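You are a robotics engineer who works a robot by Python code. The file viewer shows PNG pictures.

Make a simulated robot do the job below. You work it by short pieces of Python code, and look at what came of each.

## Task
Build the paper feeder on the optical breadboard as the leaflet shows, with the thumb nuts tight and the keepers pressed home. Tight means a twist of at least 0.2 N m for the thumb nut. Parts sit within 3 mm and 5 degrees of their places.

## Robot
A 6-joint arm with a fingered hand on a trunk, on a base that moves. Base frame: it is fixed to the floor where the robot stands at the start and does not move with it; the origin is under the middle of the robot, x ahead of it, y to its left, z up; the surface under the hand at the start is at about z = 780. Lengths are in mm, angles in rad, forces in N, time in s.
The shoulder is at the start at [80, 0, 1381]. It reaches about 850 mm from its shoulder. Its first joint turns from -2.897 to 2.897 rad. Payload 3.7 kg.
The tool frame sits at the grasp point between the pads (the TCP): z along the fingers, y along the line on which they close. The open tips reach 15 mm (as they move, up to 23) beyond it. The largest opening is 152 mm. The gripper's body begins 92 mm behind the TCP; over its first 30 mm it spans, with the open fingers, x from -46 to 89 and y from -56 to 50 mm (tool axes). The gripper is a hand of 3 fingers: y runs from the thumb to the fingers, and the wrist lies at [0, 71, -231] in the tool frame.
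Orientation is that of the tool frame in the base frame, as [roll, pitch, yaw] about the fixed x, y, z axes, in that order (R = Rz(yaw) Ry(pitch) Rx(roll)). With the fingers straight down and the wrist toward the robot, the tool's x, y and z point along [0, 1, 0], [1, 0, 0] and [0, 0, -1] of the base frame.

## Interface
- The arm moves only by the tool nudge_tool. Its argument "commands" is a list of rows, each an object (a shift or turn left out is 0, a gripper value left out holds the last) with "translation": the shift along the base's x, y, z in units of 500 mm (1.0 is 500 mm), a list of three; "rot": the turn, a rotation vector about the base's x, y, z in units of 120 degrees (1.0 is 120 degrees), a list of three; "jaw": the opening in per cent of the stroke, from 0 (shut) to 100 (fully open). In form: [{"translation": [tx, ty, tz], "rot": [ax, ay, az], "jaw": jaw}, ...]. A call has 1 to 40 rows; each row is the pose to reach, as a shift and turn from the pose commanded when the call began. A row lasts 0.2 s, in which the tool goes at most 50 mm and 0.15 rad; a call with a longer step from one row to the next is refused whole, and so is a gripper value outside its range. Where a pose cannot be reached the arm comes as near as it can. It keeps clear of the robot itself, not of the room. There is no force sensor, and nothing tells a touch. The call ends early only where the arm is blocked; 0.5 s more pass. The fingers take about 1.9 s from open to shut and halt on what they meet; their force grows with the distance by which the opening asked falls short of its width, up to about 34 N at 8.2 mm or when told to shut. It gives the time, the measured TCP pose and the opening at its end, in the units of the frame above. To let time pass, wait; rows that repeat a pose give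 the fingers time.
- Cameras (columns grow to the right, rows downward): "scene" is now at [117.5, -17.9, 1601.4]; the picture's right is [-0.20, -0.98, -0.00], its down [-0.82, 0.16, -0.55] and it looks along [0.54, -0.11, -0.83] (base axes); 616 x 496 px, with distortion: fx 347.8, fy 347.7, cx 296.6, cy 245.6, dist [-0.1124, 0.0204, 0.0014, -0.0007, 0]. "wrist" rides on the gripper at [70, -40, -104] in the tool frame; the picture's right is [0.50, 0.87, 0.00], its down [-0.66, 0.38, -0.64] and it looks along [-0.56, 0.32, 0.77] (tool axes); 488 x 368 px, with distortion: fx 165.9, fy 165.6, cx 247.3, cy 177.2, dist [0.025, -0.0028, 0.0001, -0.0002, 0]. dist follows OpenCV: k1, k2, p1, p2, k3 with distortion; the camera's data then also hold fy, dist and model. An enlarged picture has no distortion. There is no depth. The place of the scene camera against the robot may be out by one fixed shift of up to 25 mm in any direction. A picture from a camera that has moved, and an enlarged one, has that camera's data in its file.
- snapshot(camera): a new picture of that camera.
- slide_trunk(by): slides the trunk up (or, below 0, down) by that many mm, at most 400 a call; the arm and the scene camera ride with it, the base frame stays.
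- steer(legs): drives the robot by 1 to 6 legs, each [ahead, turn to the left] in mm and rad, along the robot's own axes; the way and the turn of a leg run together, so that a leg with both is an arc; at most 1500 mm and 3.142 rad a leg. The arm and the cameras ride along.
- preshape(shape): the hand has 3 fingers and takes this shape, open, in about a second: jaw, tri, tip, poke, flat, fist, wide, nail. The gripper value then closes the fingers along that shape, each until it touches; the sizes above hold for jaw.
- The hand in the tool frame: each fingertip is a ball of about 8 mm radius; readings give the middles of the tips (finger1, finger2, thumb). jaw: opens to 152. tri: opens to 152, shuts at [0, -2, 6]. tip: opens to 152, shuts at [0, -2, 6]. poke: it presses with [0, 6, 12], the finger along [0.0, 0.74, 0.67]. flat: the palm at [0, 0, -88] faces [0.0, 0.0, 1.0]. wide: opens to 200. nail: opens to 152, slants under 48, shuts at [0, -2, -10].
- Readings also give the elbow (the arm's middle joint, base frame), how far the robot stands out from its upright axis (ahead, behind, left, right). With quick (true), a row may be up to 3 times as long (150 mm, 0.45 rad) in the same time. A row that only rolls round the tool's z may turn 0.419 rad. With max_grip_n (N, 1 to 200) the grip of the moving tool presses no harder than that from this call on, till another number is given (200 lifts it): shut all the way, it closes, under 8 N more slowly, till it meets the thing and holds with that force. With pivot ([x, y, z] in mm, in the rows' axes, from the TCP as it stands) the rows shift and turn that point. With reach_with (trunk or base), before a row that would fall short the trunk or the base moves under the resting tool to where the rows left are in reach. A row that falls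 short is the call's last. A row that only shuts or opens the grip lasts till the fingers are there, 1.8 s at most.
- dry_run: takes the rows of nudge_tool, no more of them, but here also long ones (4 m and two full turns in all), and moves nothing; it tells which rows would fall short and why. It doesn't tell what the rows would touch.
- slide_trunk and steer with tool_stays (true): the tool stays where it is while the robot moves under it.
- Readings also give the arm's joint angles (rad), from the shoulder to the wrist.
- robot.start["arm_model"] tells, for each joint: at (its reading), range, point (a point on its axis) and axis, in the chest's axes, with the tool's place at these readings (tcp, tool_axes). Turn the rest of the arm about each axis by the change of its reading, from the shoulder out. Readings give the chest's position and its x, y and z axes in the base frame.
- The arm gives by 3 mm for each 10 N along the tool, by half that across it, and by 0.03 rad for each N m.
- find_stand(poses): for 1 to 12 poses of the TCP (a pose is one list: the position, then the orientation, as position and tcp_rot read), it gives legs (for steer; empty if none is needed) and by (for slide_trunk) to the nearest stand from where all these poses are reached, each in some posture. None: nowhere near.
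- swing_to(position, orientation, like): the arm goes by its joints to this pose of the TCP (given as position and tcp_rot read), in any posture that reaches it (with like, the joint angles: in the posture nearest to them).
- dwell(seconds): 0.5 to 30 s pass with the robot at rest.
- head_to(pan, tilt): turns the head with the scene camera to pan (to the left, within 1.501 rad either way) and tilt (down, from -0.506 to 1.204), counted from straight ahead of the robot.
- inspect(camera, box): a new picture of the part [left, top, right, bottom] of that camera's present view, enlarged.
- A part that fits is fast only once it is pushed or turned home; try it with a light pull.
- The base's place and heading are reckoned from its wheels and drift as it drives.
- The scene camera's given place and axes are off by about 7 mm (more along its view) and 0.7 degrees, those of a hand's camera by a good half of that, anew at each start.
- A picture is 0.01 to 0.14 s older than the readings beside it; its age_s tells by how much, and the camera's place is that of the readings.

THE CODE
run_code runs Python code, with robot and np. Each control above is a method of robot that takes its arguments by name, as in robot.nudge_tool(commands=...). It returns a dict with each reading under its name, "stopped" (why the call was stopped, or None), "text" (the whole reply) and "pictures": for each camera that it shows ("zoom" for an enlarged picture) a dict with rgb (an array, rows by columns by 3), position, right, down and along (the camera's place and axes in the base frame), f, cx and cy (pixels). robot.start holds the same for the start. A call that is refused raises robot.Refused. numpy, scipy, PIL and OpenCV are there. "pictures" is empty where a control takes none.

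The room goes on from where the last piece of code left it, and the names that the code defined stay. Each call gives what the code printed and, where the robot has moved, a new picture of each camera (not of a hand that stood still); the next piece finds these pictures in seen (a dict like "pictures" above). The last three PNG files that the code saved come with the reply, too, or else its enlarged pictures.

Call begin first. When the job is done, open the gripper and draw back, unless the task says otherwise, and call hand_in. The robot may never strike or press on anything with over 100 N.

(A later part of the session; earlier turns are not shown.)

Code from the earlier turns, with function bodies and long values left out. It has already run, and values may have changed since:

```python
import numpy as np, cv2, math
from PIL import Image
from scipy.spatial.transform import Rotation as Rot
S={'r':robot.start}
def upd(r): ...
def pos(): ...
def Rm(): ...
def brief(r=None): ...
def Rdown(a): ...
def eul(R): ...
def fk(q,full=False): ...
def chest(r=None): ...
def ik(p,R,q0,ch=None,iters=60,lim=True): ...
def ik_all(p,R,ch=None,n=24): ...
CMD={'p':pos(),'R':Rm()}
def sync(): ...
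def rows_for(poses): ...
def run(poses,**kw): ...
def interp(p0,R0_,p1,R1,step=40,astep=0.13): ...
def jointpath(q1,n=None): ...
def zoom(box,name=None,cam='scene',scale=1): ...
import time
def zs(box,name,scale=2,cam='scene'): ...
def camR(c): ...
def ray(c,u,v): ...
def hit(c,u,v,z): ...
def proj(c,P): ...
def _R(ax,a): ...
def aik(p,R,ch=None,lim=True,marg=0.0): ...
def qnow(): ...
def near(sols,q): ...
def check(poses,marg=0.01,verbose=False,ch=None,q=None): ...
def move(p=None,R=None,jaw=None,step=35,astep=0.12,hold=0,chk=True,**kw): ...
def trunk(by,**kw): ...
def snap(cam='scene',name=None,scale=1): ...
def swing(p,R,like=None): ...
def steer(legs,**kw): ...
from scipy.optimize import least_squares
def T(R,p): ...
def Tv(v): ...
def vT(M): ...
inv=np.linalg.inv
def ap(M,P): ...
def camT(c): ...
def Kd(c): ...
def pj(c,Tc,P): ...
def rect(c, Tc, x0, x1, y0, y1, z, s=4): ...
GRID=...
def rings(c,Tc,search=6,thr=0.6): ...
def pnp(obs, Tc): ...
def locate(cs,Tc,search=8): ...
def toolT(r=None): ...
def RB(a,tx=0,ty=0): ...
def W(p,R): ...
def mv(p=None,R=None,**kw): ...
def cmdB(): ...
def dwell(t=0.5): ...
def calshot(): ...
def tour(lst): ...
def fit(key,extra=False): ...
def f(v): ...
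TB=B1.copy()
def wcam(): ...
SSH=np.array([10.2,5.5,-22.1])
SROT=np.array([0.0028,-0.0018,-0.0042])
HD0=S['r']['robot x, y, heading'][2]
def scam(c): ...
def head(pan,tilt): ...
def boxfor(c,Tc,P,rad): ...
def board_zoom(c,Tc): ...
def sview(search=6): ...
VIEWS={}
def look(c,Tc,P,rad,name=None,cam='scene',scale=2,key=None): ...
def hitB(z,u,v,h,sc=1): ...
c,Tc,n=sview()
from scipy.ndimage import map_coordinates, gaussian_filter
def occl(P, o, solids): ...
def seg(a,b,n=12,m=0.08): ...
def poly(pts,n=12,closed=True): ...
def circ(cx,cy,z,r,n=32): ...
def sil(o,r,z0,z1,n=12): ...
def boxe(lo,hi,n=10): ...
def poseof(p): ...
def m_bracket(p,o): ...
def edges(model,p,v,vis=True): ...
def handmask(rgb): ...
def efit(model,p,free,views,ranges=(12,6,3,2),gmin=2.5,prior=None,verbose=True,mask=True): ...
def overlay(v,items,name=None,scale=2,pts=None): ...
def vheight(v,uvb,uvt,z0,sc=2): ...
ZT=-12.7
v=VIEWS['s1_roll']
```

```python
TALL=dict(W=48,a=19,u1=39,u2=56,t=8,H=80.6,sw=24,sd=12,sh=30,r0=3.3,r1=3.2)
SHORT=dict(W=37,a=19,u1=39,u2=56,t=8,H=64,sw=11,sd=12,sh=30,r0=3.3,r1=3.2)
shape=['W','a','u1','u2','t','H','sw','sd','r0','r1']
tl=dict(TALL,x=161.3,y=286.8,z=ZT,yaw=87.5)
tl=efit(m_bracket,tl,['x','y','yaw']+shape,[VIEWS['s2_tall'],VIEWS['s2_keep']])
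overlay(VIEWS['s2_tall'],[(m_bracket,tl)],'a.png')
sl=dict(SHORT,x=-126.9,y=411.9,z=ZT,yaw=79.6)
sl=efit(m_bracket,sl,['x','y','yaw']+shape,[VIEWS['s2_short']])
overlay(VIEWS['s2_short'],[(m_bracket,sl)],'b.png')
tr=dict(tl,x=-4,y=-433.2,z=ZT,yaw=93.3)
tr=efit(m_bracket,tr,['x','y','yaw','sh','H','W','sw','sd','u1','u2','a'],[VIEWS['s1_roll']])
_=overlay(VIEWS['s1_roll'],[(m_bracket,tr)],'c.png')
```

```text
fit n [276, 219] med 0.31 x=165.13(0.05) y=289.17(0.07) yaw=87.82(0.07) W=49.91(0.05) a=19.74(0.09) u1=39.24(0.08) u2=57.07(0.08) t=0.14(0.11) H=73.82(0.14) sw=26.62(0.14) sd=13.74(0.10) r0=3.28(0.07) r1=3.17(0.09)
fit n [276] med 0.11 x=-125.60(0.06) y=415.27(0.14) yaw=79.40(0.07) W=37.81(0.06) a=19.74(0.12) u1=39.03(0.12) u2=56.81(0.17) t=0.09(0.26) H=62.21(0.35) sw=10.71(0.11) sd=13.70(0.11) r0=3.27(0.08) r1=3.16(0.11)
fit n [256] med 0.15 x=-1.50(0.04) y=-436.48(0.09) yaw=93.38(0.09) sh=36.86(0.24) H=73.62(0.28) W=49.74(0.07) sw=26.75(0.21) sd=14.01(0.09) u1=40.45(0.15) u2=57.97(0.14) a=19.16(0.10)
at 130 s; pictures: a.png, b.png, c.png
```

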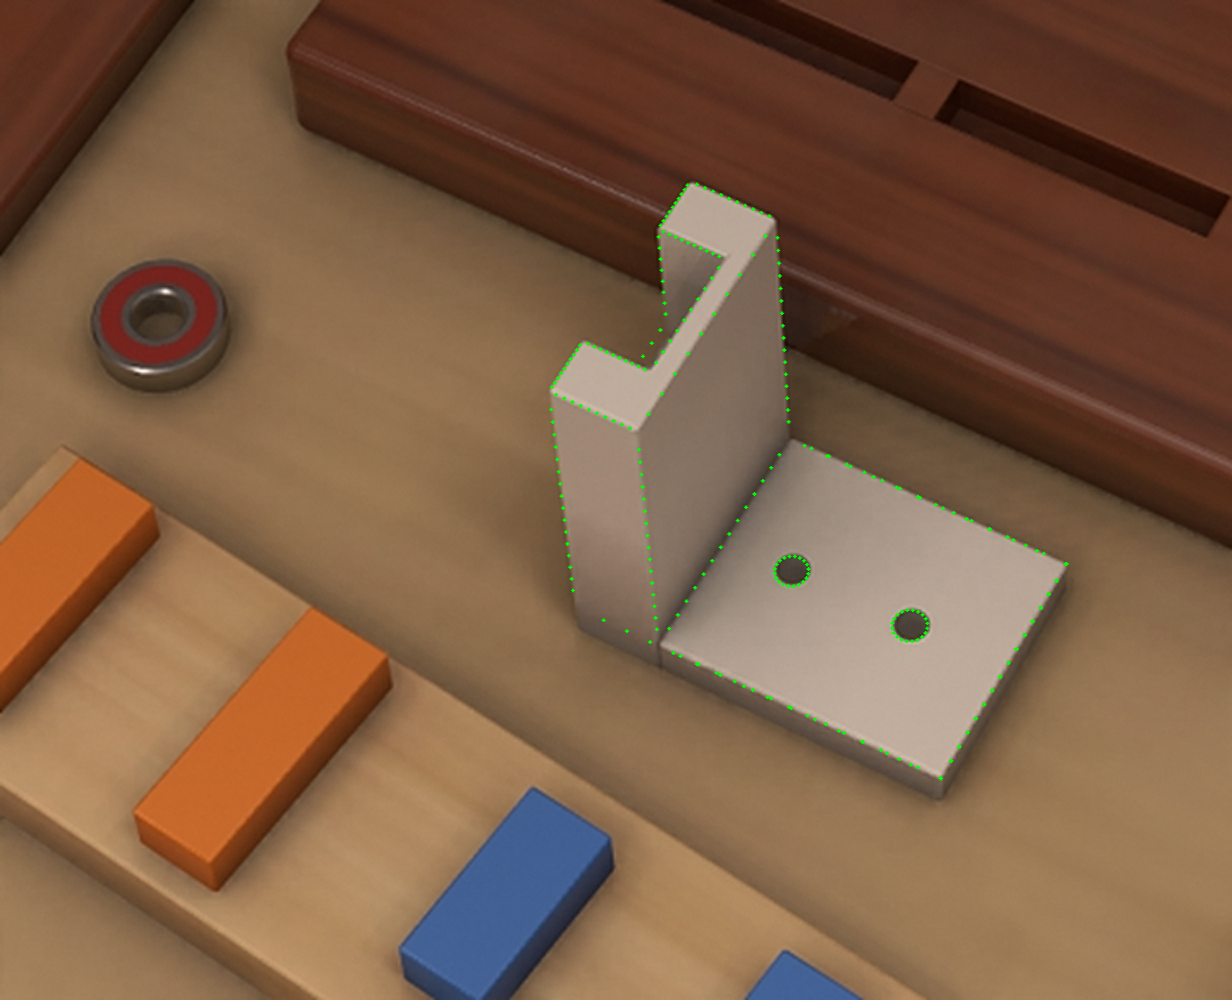

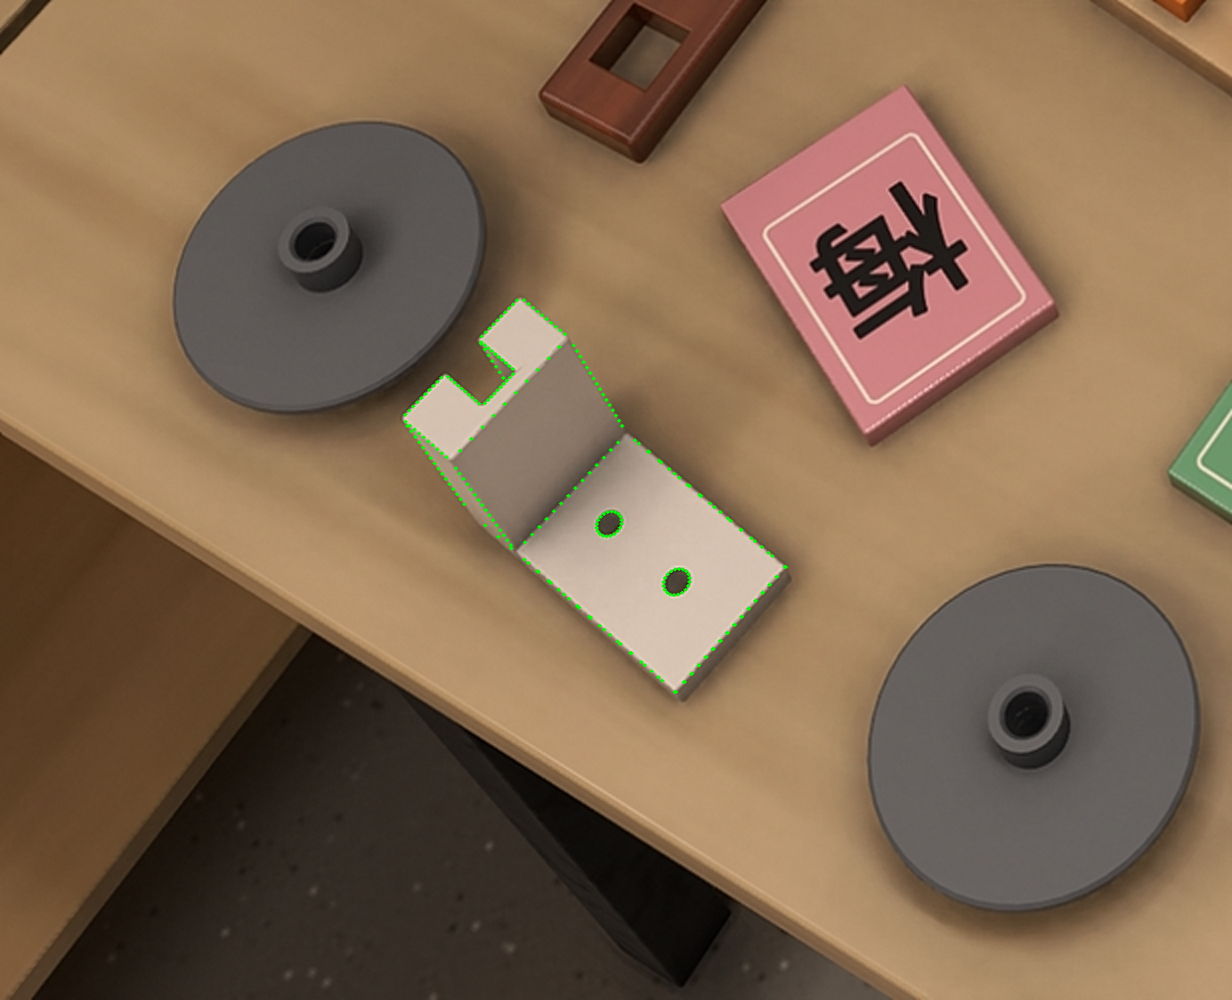

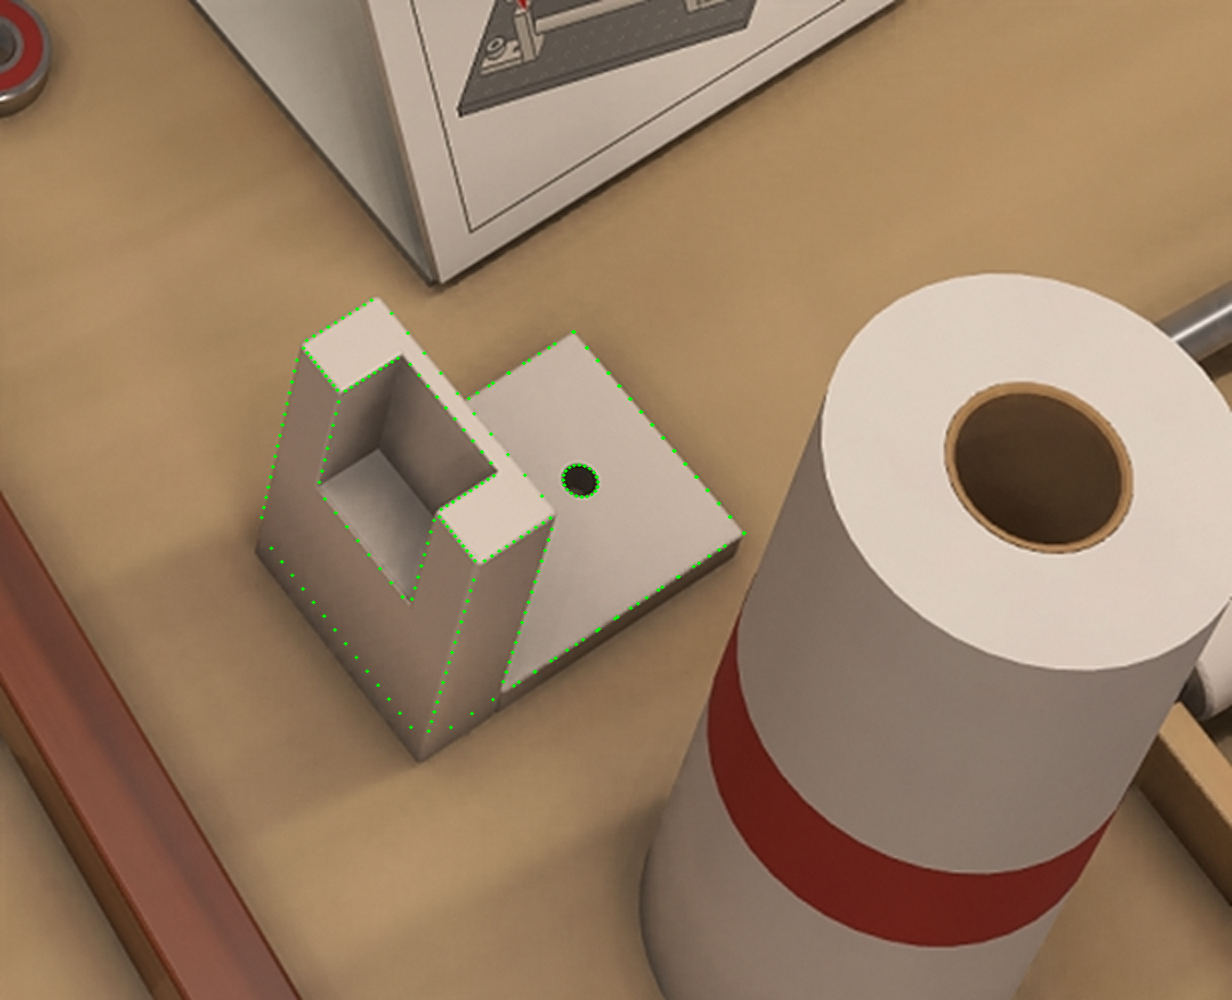

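```python
def wview(search=5,settle=1.0,boxes=([0,0,244,184],[244,0,488,184],[125,100,370,284]),minn=25):
    if settle: dwell(settle)
    c=snap('wrist'); Tc=wcam()
    uv=pj(c,Tc,GRID); zs_=[]
    for b in boxes:
        if ((uv[:,0]>b[0])&(uv[:,0]<b[2])&(uv[:,1]>b[1])&(uv[:,1]<b[3])).sum()>=4: zs_.append(zoom(b,None,'wrist'))
    if zs_:
        T2,n,e,obs=locate(zs_,Tc,search)
        if T2 is not None and n>=minn:
            d=vT(inv(Tc)@T2)
            if np.linalg.norm(d[:3])<12 and np.linalg.norm(d[3:])<0.03: return c,T2,n
            print('ring fit rejected',d)
    return c,Tc,0
r=mv([-60,0,200],RB(120)); r=mv([60,-60,90],RB(110))
c,Tc,n=wview(); print(n,vT(inv(wcam())@Tc))
v=VIEWS['s1_nuts']; print([hitB(v,*uv,0,2) for uv in((338,540),(695,360),(1085,380))])
look(c,Tc,[180,-65,0],40,'a.png','wrist',key='w1_nut1')
look(c,Tc,[180,-165,0],40,'b.png','wrist',key='w1_nut2')
look(c,Tc,[160,310,30],70,'c.png','wrist',key='w1_tall')
```

```text
161 [-1.134 -0.684 -0.256 -0.001 -0.001  0.002]
[array([ 185.418, -176.71 ,    0.   ]), array([ 187.891, -289.901,   -0.   ]), array([ 127.693, -384.124,    0.   ])]
at 135 s; pictures: scene, wrist, a.png, b.png, c.png
```

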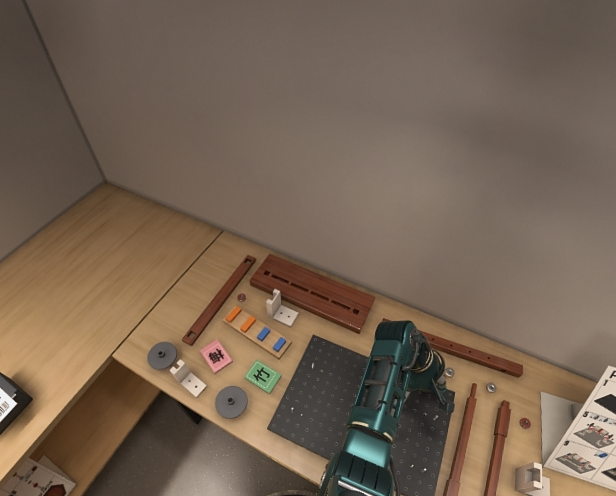

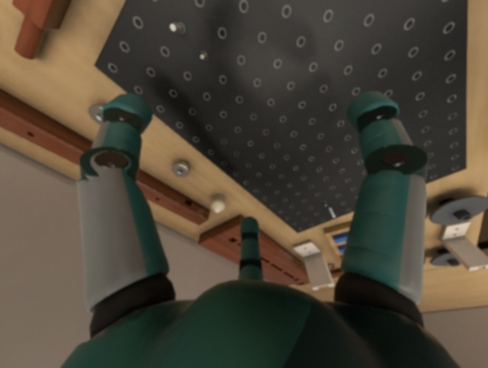

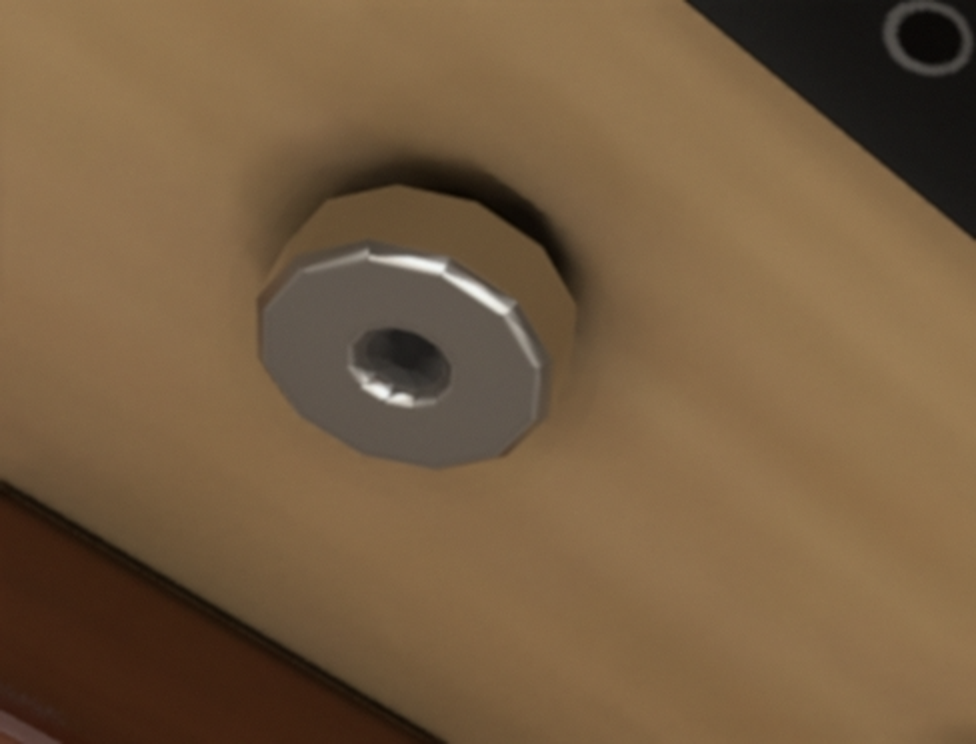

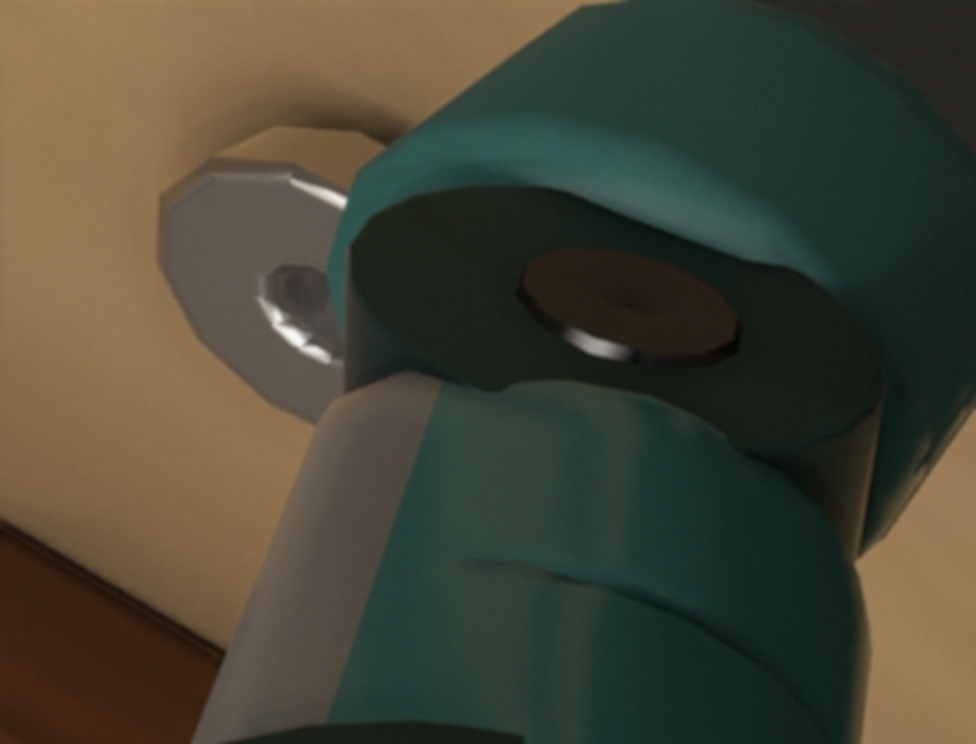

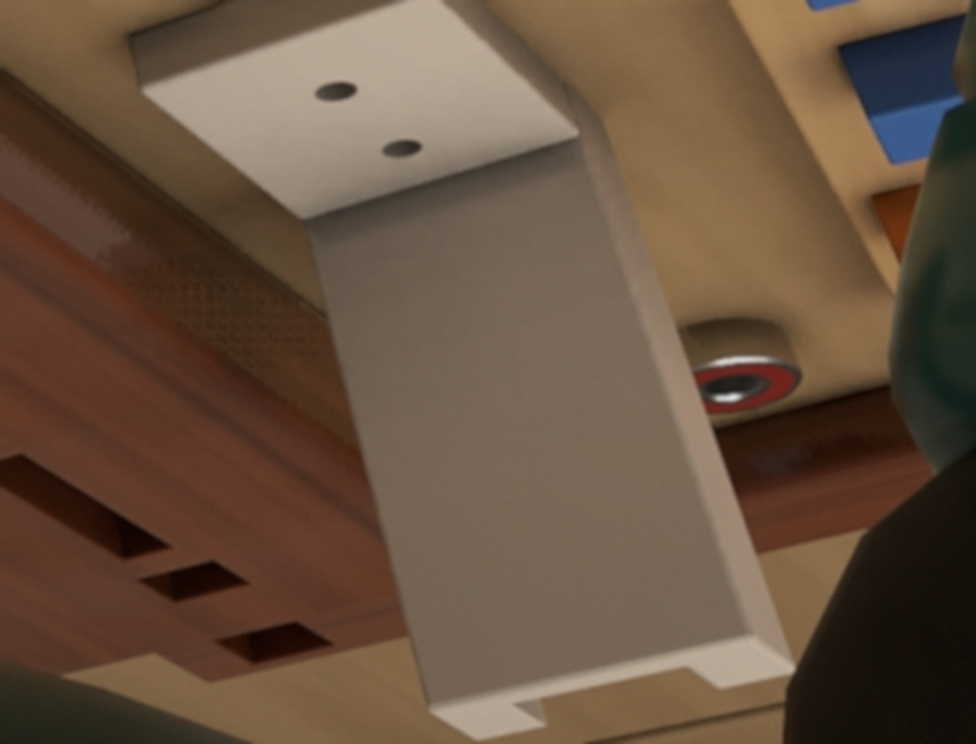

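```python
def tri(obs,sc=2):
    A=np.zeros((3,3)); b=np.zeros(3)
    for v,uv in obs:
        o=v['T'][:3,3]; d=hitB(v,uv[0],uv[1],o[2]-100,sc)-o; d/=np.linalg.norm(d); M=np.eye(3)-np.outer(d,d); A+=M; b+=M@o
    P=np.linalg.solve(A,b)
    return P,[np.round((pj(v,v['T'],P)[0]+.5)*sc-.5-np.array(uv),1) for v,uv in obs]
a,b=VIEWS['s2_tall'],VIEWS['w1_tall']
print(tri([(a,(911,625)),(b,(336,91))])); print(tri([(a,(792,569)),(b,(401,148))])); print(tri([(a,(1066,567)),(b,(142,91))])); print(tri([(a,(638,430)),(b,(750,636))]))
print('bearing',tri([(a,(158,313)),(b,(735,385))]))
P,_=tri([(a,(911,625)),(b,(336,91))])
tl=dict(tl,x=P[0],y=P[1],z=P[2]-8,t=8,H=82)
tl=efit(m_bracket,tl,['x','y','z','yaw']+shape+['hp'] if 0 else ['x','y','z','yaw']+shape,[VIEWS['s2_tall'],VIEWS['s2_keep'],b],ranges=(5,3,2,2))
overlay(a,[(m_bracket,tl)],'a.png'); _=overlay(b,[(m_bracket,tl)],'b.png')
```

```text
(array([162.637, 287.41 ,  -6.964]), [array([ 0.5, -0.8]), array([ 0.8, -0.7])])
(array([163.883, 312.544,  -7.095]), [array([ 0.5, -0.9]), array([ 0.8, -0.7])])
(array([185.802, 266.679,  -6.785]), [array([ 0.8, -1.3]), array([ 1.3, -1.1])])
(array([139.906, 327.828,  65.198]), [array([ 0.2, -0.4]), array([ 0.4, -0.3])])
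bearing (array([162.606, 448.872,  -9.153]), [array([-0.8,  1.4]), array([-1.2,  1.1])])
fit n [262, 204, 212] med 0.34 x=162.52(0.04) y=287.67(0.05) z=-16.68(0.09) yaw=87.71(0.06) W=49.69(0.07) a=19.68(0.07) u1=39.12(0.07) u2=56.85(0.06) t=9.54(0.10) H=82.51(0.10) sw=26.63(0.12) sd=13.58(0.10) r0=3.26(0.05) r1=3.17(0.05)
at 135 s; pictures: a.png, b.png
```

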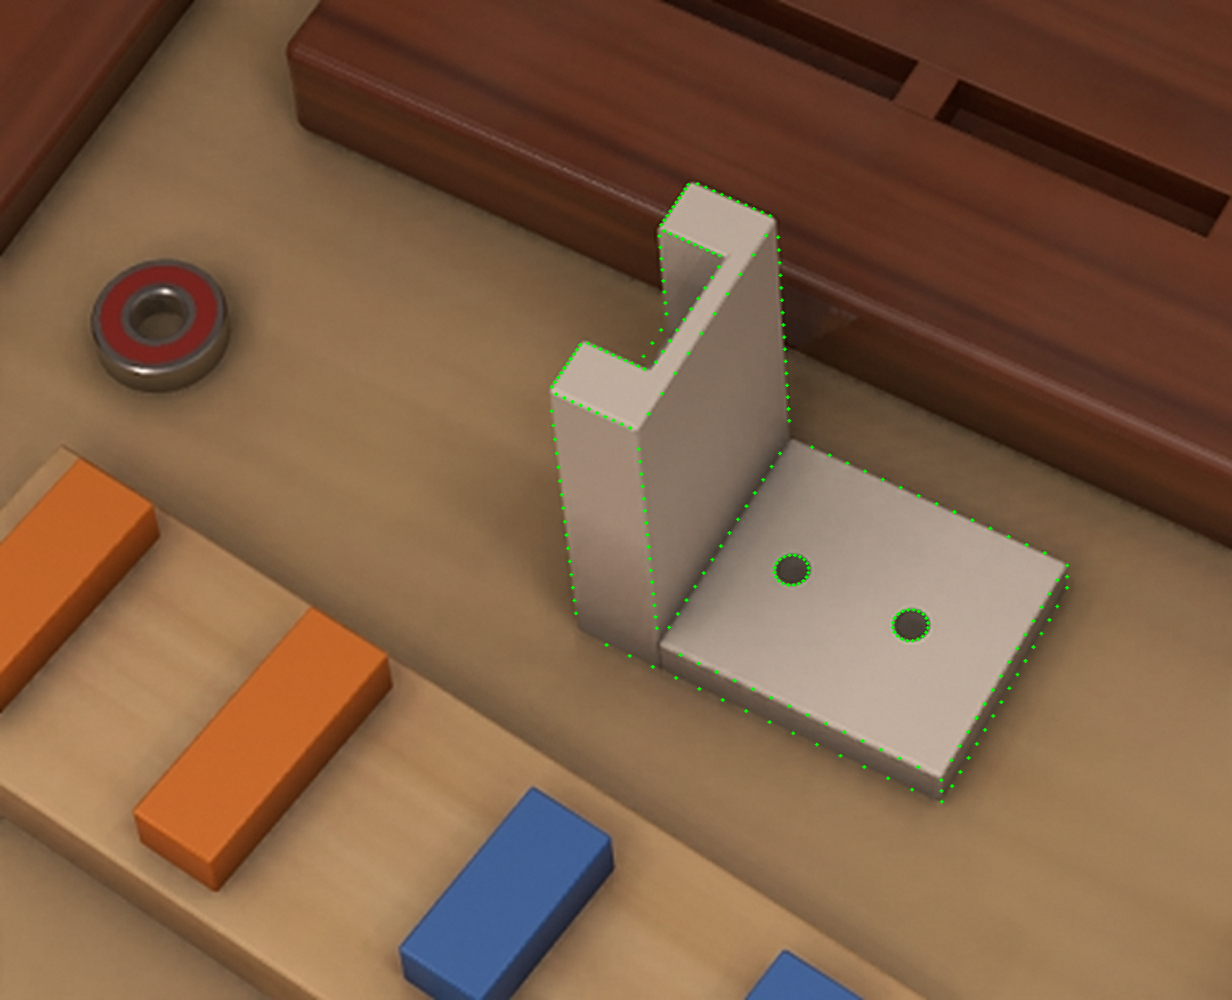

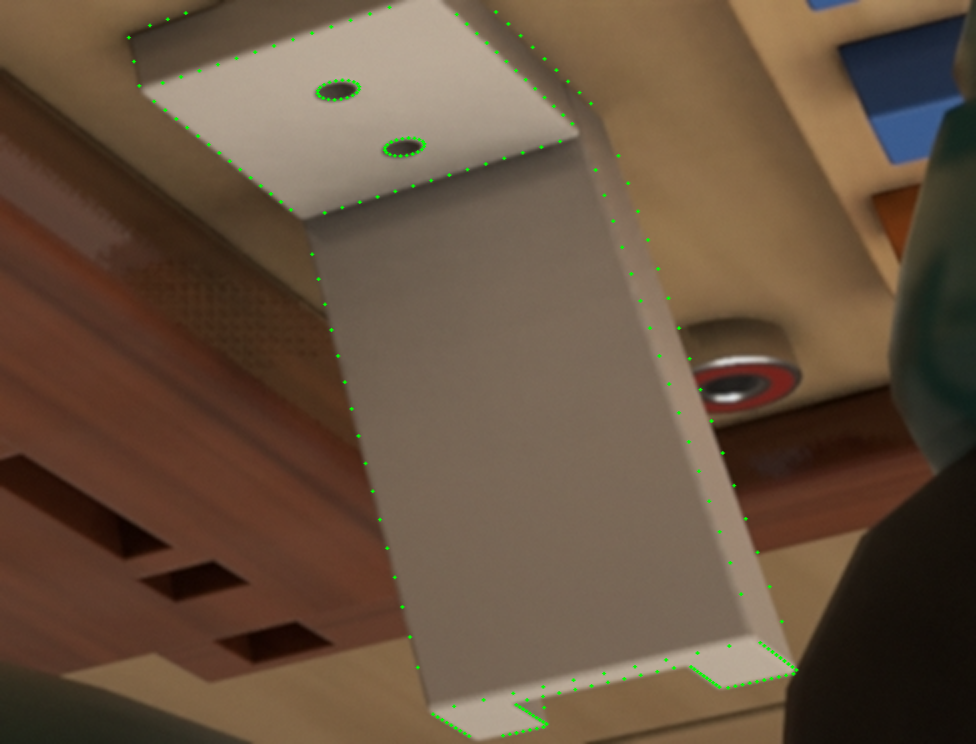

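```python
ZT=-17.0
def Rzy(z,y):
    z=np.array(z,float); z/=np.linalg.norm(z); y=np.array(y,float); y-=z*(y@z); y/=np.linalg.norm(y); return np.c_[np.cross(y,z),y,z]
def aikB(p,R,**kw): return [q for q in aik(*W(p,R),**kw) if q[3]>0.23]
for p in ([100,0,400],[150,0,450],[50,100,400]):
  for nm,R in (('fwd,y left',Rzy([1,0,0.3],[0,1,0])),('fwd,y right',Rzy([1,0,0.3],[0,-1,0])),('left',Rzy([0,1,0],[-1,0,-0.6])),('left2',Rzy([0,1,0],[1,0,0.6]))):
    print(p,nm,aikB(p,R))
print(qnow())
```

```text
[100, 0, 400] fwd,y left [array([-0.343, -0.186,  0.   ,  1.882, -1.755, -1.032,  0.176])]
[100, 0, 400] fwd,y right [array([ 0.272, -0.194,  0.   ,  1.89 ,  1.755, -0.996, -0.185])]
[100, 0, 400] left [array([ 0.516,  0.456,  0.   ,  1.161,  1.905, -1.47 ,  2.724])]
[100, 0, 400] left2 []
[150, 0, 450] fwd,y left [array([-0.286, -0.034,  0.   ,  1.922, -1.622, -0.955, -0.044])]
[150, 0, 450] fwd,y right [array([ 0.221, -0.04 ,  0.   ,  1.929,  1.613, -0.925,  0.043])]
[150, 0, 450] left [array([ 0.464,  0.611,  0.   ,  1.076,  1.894, -1.398,  2.774])]
[150, 0, 450] left2 []
[50, 100, 400] fwd,y left [array([-0.809, -0.154,  0.   ,  1.853, -1.784, -1.486,  0.078])]
[50, 100, 400] fwd,y right [array([-0.21 , -0.36 ,  0.   ,  2.018,  1.86 , -0.537, -0.397]), array([-0.21 , -0.36 ,  0.   ,  2.018, -1.281,  0.537,  2.744])]
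[50, 100, 400] left [array([ 0.345,  0.171,  0.   ,  1.595,  1.866, -1.262,  2.815])]
[50, 100, 400] left2 []
[-0.042  0.25   0.     1.325 -0.668 -1.363 -1.826]
at 135 s; pictures: none, as the robot has not moved
```

```python
def jmove(p,R,like=None):
    so=aikB(p,R); q1=near(so,qnow() if like is None else like)
    ps=jointpath(q1); pw,Rw=W(p,R); ps.append((pw,Rw))
    print('joint path',len(ps),'min z',min(ap(inv(TB),x[0])[2] for x in ps))
    return run(ps)
mv([40,-40,220],RB(110))
Rs=Rzy([1,0,0.3],[0,1,0])
jmove([100,0,400],Rs); brief()
head(0,0.9)
def jaw(w,n=2,**kw):  # opening in mm
    return run([(CMD['p'],CMD['R'],100*w/152)]*n,**kw)
def shape_(s):
    r=upd(robot.preshape(shape=s)); return r
def handpic(name,key=None):
    c,Tc,n=sview(); p,R=cmdB(); z=look(c,Tc,p-R[:,2]*40,120,None,key=key)
    tl_=inv(TB)@toolT(); im=overlay(z,[],name,2,pts=ap(tl_,np.array(S['r']['fingertips']+[[0,0,0]])))
    print(S['r']['shape'],S['r']['width'],S['r']['fingertips']); return z
jaw(50); handpic('a.png','h_jaw50')
jaw(20); handpic('b.png','h_jaw20')
_=snap('wrist','c.png',2)
```

```text
joint path 19 min z 217.71408080141384
t 140.6 pos [777.8, -127.8, 1198.8] rot [0.017, 1.281, -0.117] w 152.0 stop None q [-0.342, -0.183, 0.0, 1.883, -1.745, -1.03, 0.169]
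jaw 45.3 [[22.4, 12.3, 4.0], [-22.4, 11.3, 3.8], [0.6, -30.9, 5.3]]
jaw 20.9 [[15.2, 8.8, 6.4], [-14.5, 8.4, 5.7], [0.1, -17.9, 6.5]]
at 146 s; pictures: scene, wrist, a.png, b.png, c.png
```

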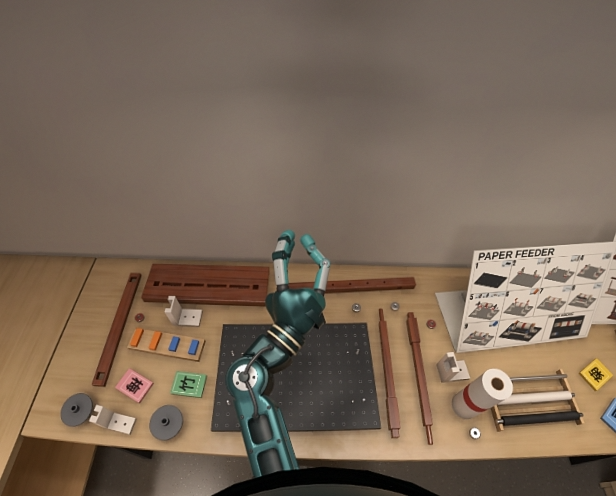

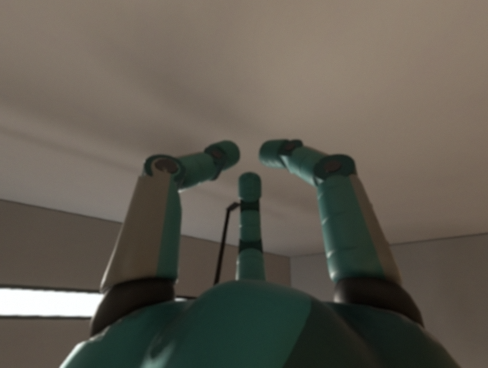

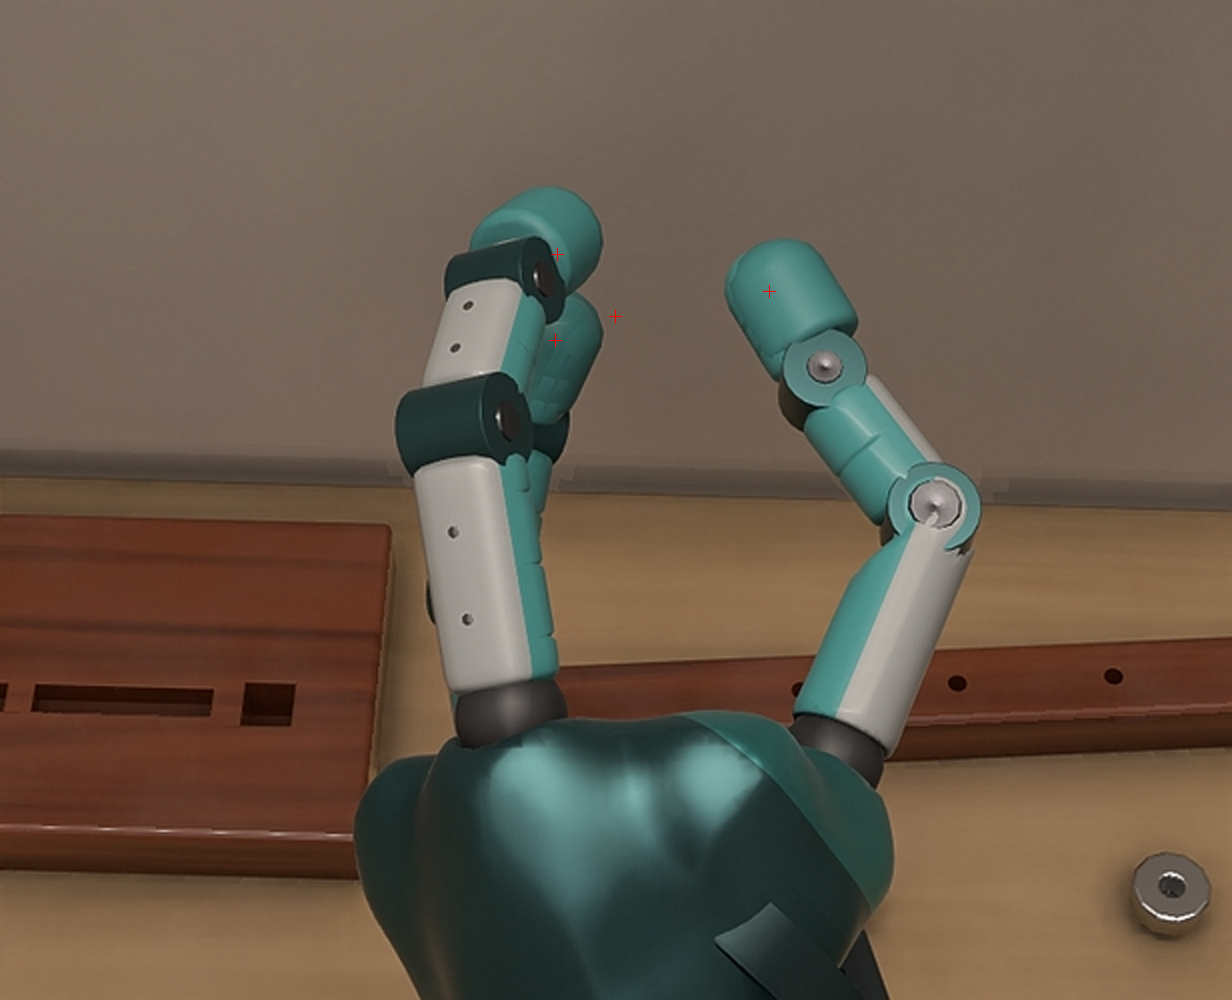

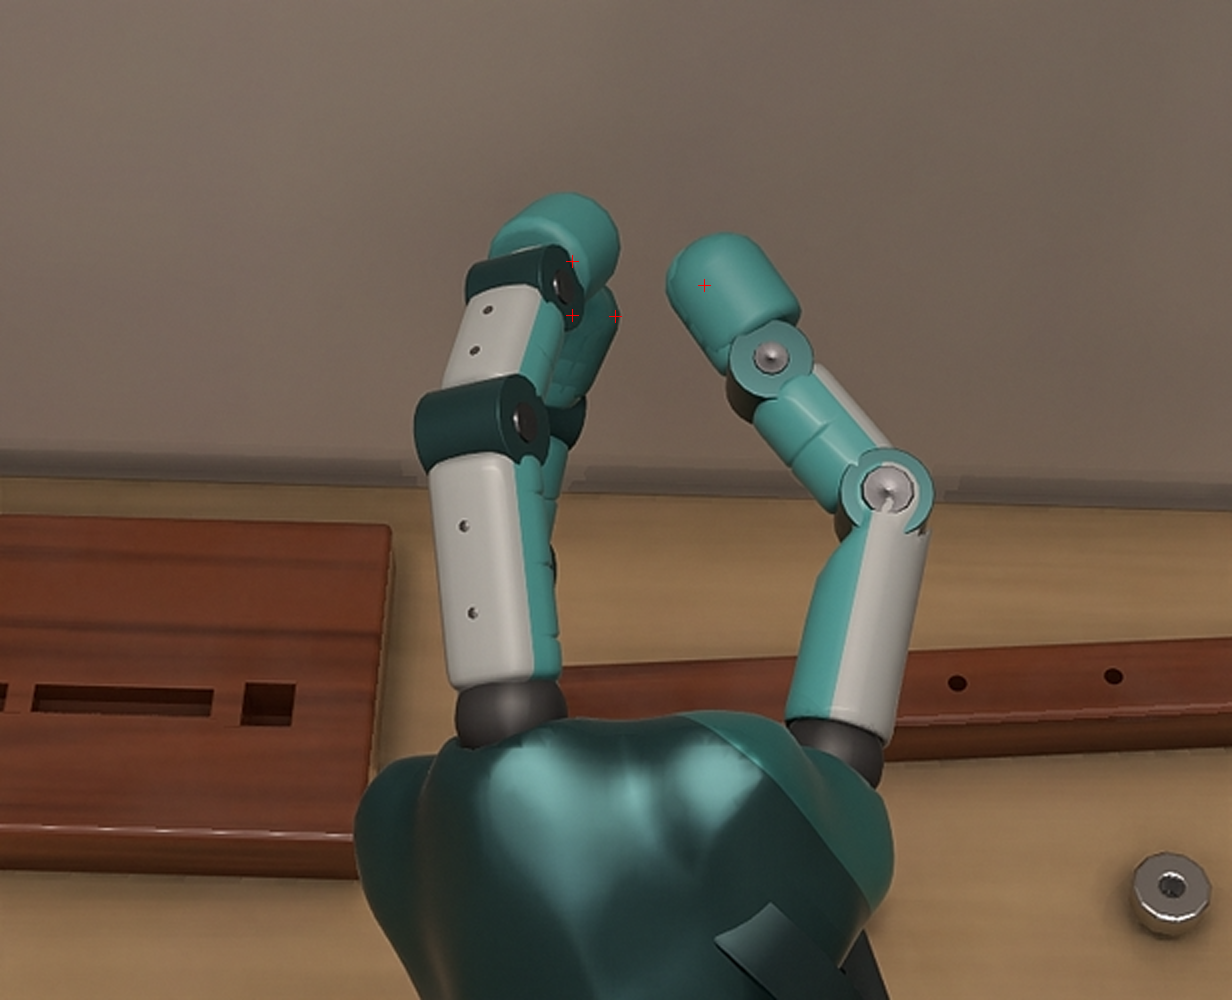

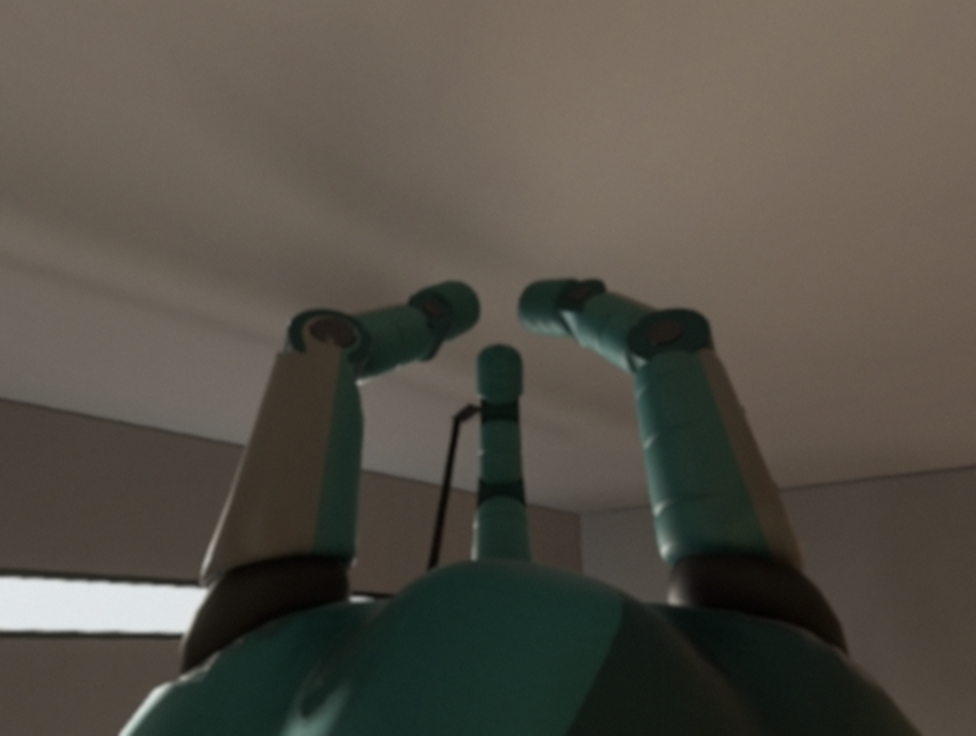

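```python
t0=time.time()
ims=[]
for s_,w in (('tri',22),('tip',22),('nail',22),('nail',46),('poke',None),('wide',22)):
    r=shape_(s_); print(s_,'open',r['width'],r['fingertips'])
    if w is not None: jaw(w)
    dwell(0.5)
    z=handpic(None,'h_%s%s'%(s_,w)); ims.append((z['rgb'],snap('wrist')['rgb']))
def sheet(ims,name,cols=3,size=None):
    h,w=ims[0].shape[:2]; ims=[cv2.resize(i,(w,h)) for i in ims]
    while len(ims)%cols: ims.append(np.zeros_like(ims[0]))
    im=np.vstack([np.hstack(ims[i:i+cols]) for i in range(0,len(ims),cols)]); Image.fromarray(im).save(name)
sheet([i[0] for i in ims],'a.png'); sheet([i[1] for i in ims],'b.png')
print(time.time()-t0)
```

```text
tri open 142.6 [[71.7, 40.7, 6.5], [-72.0, 41.9, 7.2], [-0.3, -83.3, 7.6]]
tri 20.8 [[16.8, 11.0, 6.6], [-17.3, 9.4, 6.1], [-0.3, -19.5, 6.2]]
tip open 142.2 [[72.8, 41.1, 6.4], [-72.1, 41.1, 7.6], [-0.1, -83.2, 6.8]]
tip 20.7 [[15.9, 9.9, 6.1], [-16.1, 9.3, 5.7], [-0.2, -19.7, 5.7]]
nail open 142.2 [[71.0, 41.3, 7.1], [-71.5, 40.8, 6.7], [0.7, -83.4, 7.8]]
nail 22.1 [[16.5, 10.0, -9.8], [-16.9, 9.3, -10.3], [0.2, -20.3, -9.0]]
nail open 106.0 [[42.9, 25.4, 5.7], [-43.2, 25.1, 6.3], [0.0, -51.0, 6.7]]
nail 48.1 [[26.7, 15.5, -10.1], [-28.0, 15.1, -11.0], [-0.1, -31.4, -9.5]]
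poke open 0.0 [[15.7, 9.0, -32.1], [-15.1, 9.4, -31.2], [0.1, 1.7, 4.6]]
poke 0.0 [[16.9, 9.5, -33.5], [-17.3, 10.5, -33.8], [-0.6, -0.2, 6.7]]
wide open 194.1 [[93.3, 53.6, -7.6], [-91.5, 52.8, -8.0], [-0.1, -107.5, -9.3]]
wide 29.2 [[18.8, 11.4, 6.0], [-20.2, 11.0, 6.1], [-0.3, -23.5, 5.9]]
65.75529980659485
at 170 s; pictures: scene, wrist, a.png, b.png
```

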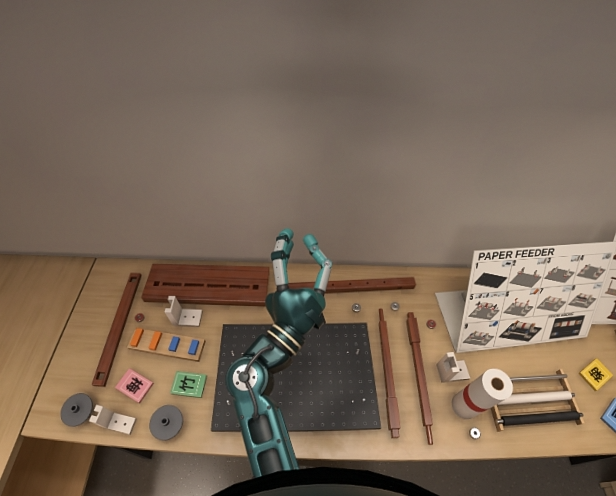

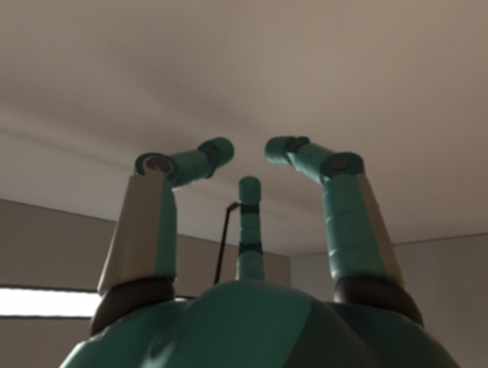

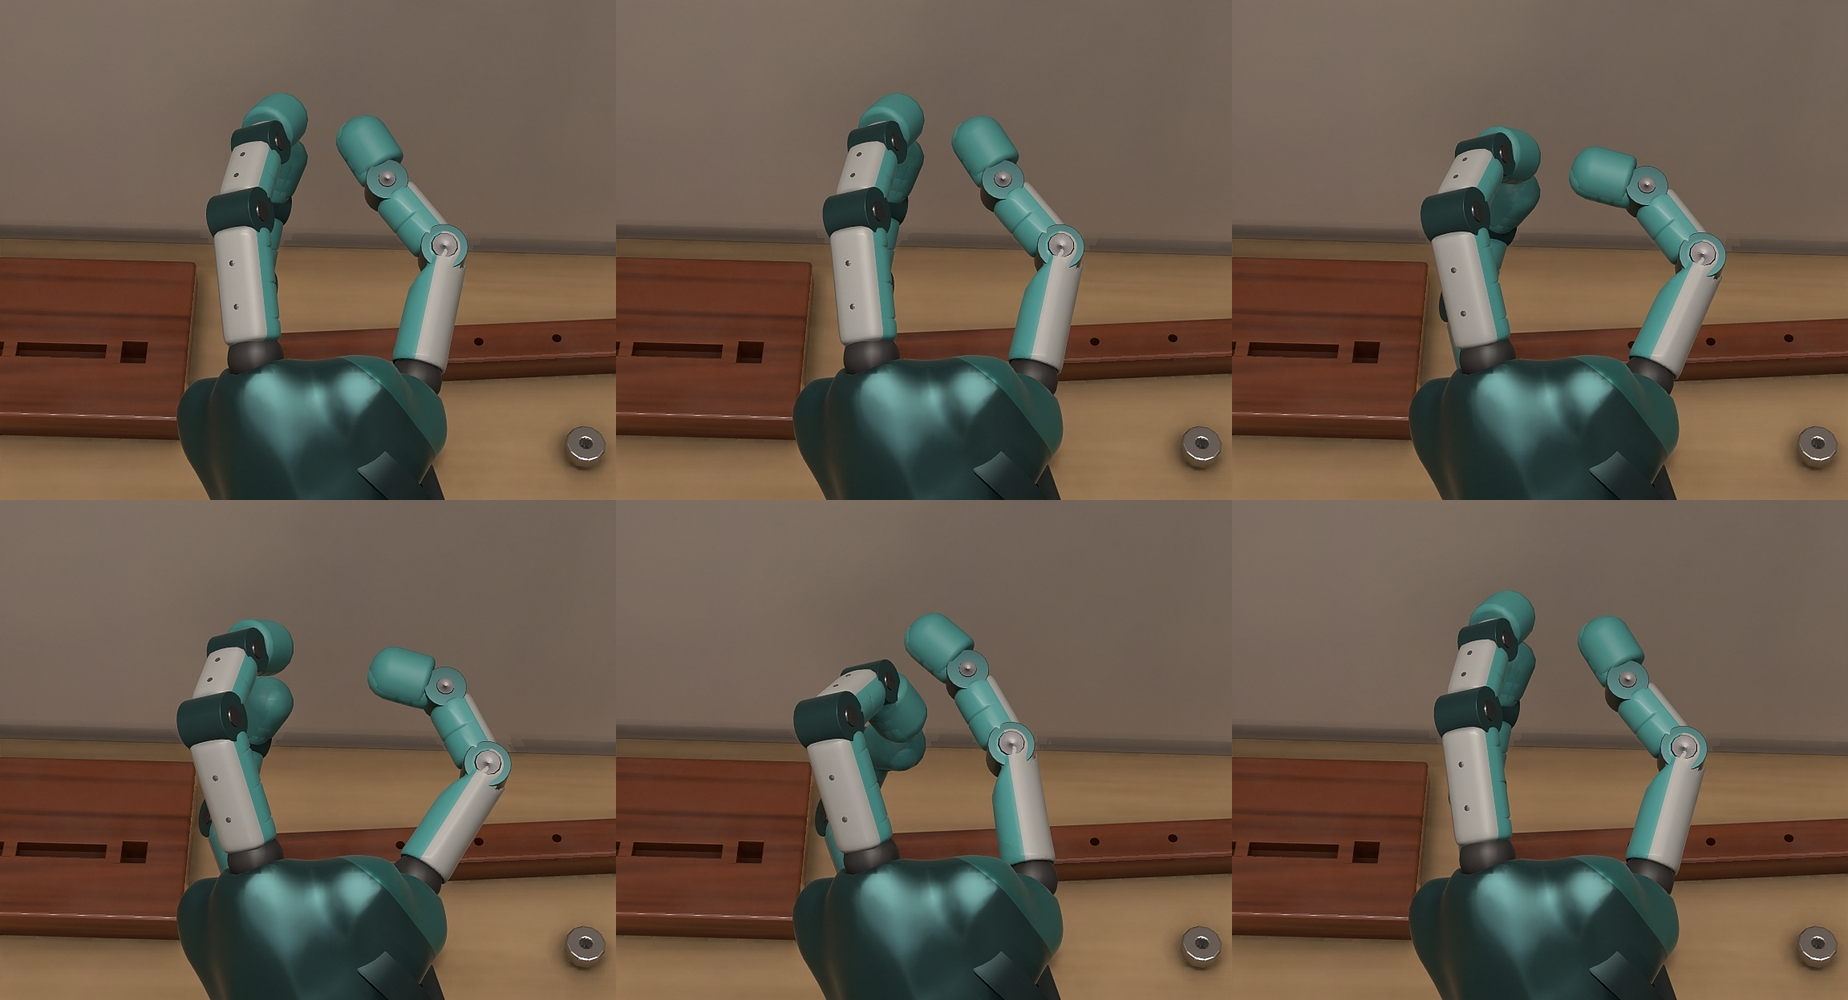

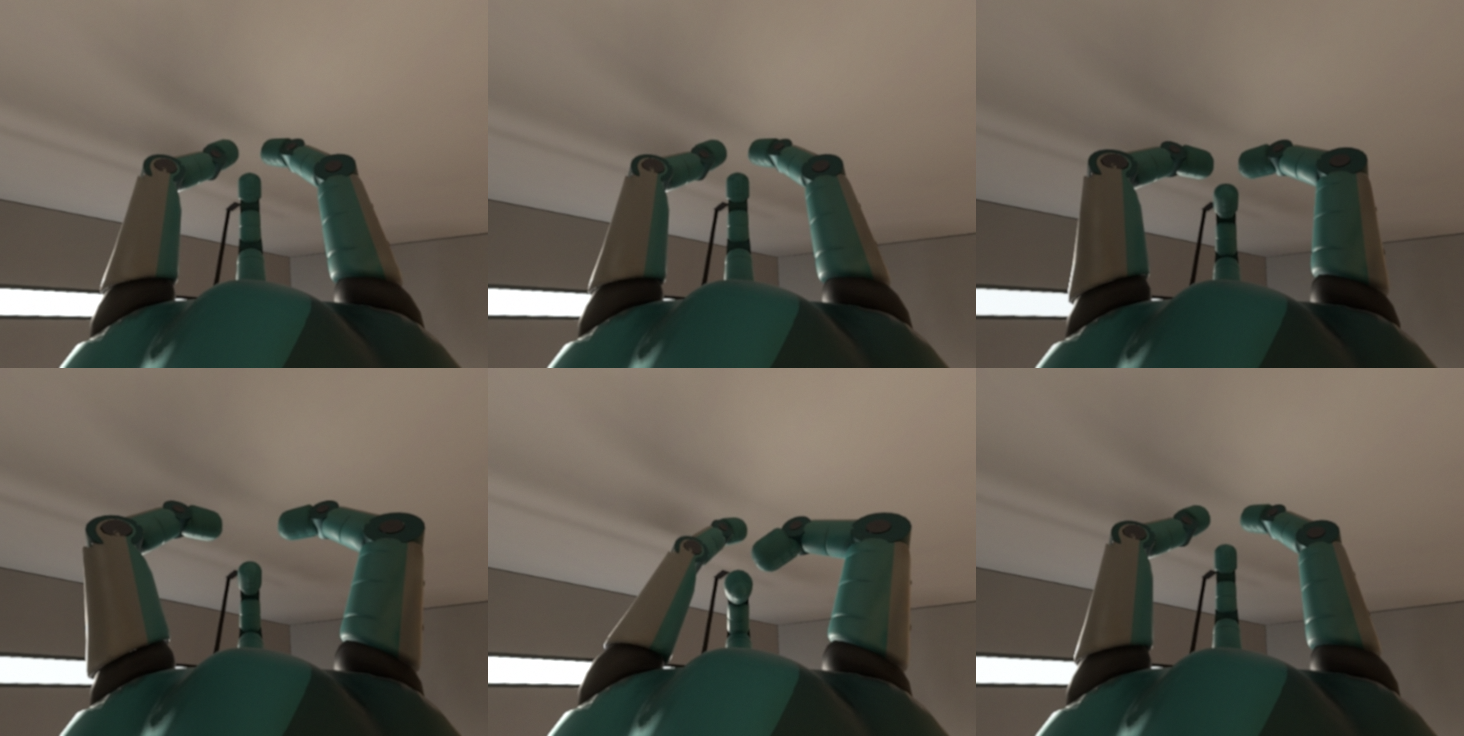

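```python
shape_('jaw'); jaw(50)
def m_roll(p,o):
    E=[circ(0,0,p['L'],p['R'],48),circ(0,0,0,p['R'],48),circ(0,0,p['L'],p['rc'],24),circ(0,0,p['L'],p['ri'],24),circ(0,0,0,p['rc'],24),circ(0,0,p['L']/2+p['b'],p['R'],48),circ(0,0,p['L']/2-p['b'],p['R'],48)]+sil(o,p['R'],0,p['L'],20)
    return E,[('c',p['R'],0,p['L'])]
v=VIEWS['s1_roll']; v2=VIEWS['s1_rack']
for h in (130,140,150): print(h,hitB(v,1038,467,h,2),np.linalg.norm(hitB(v,1038,467,h,2)-hitB(v,822,420,h,2)))
c=robot.start['pictures']['scene']
head(-0.6,0.85); c,Tc,n=sview(); print(n)
v3=look(c,Tc,[-85,-420,50],110,'a.png',key='s3_roll')
```

```text
130 [ -82.521 -440.863  130.   ] 34.36868668577465
140 [ -85.371 -435.703  140.   ] 33.91578014963594
150 [ -88.221 -430.542  150.   ] 33.462873613497315
112
at 175 s; pictures: scene, wrist, a.png
```

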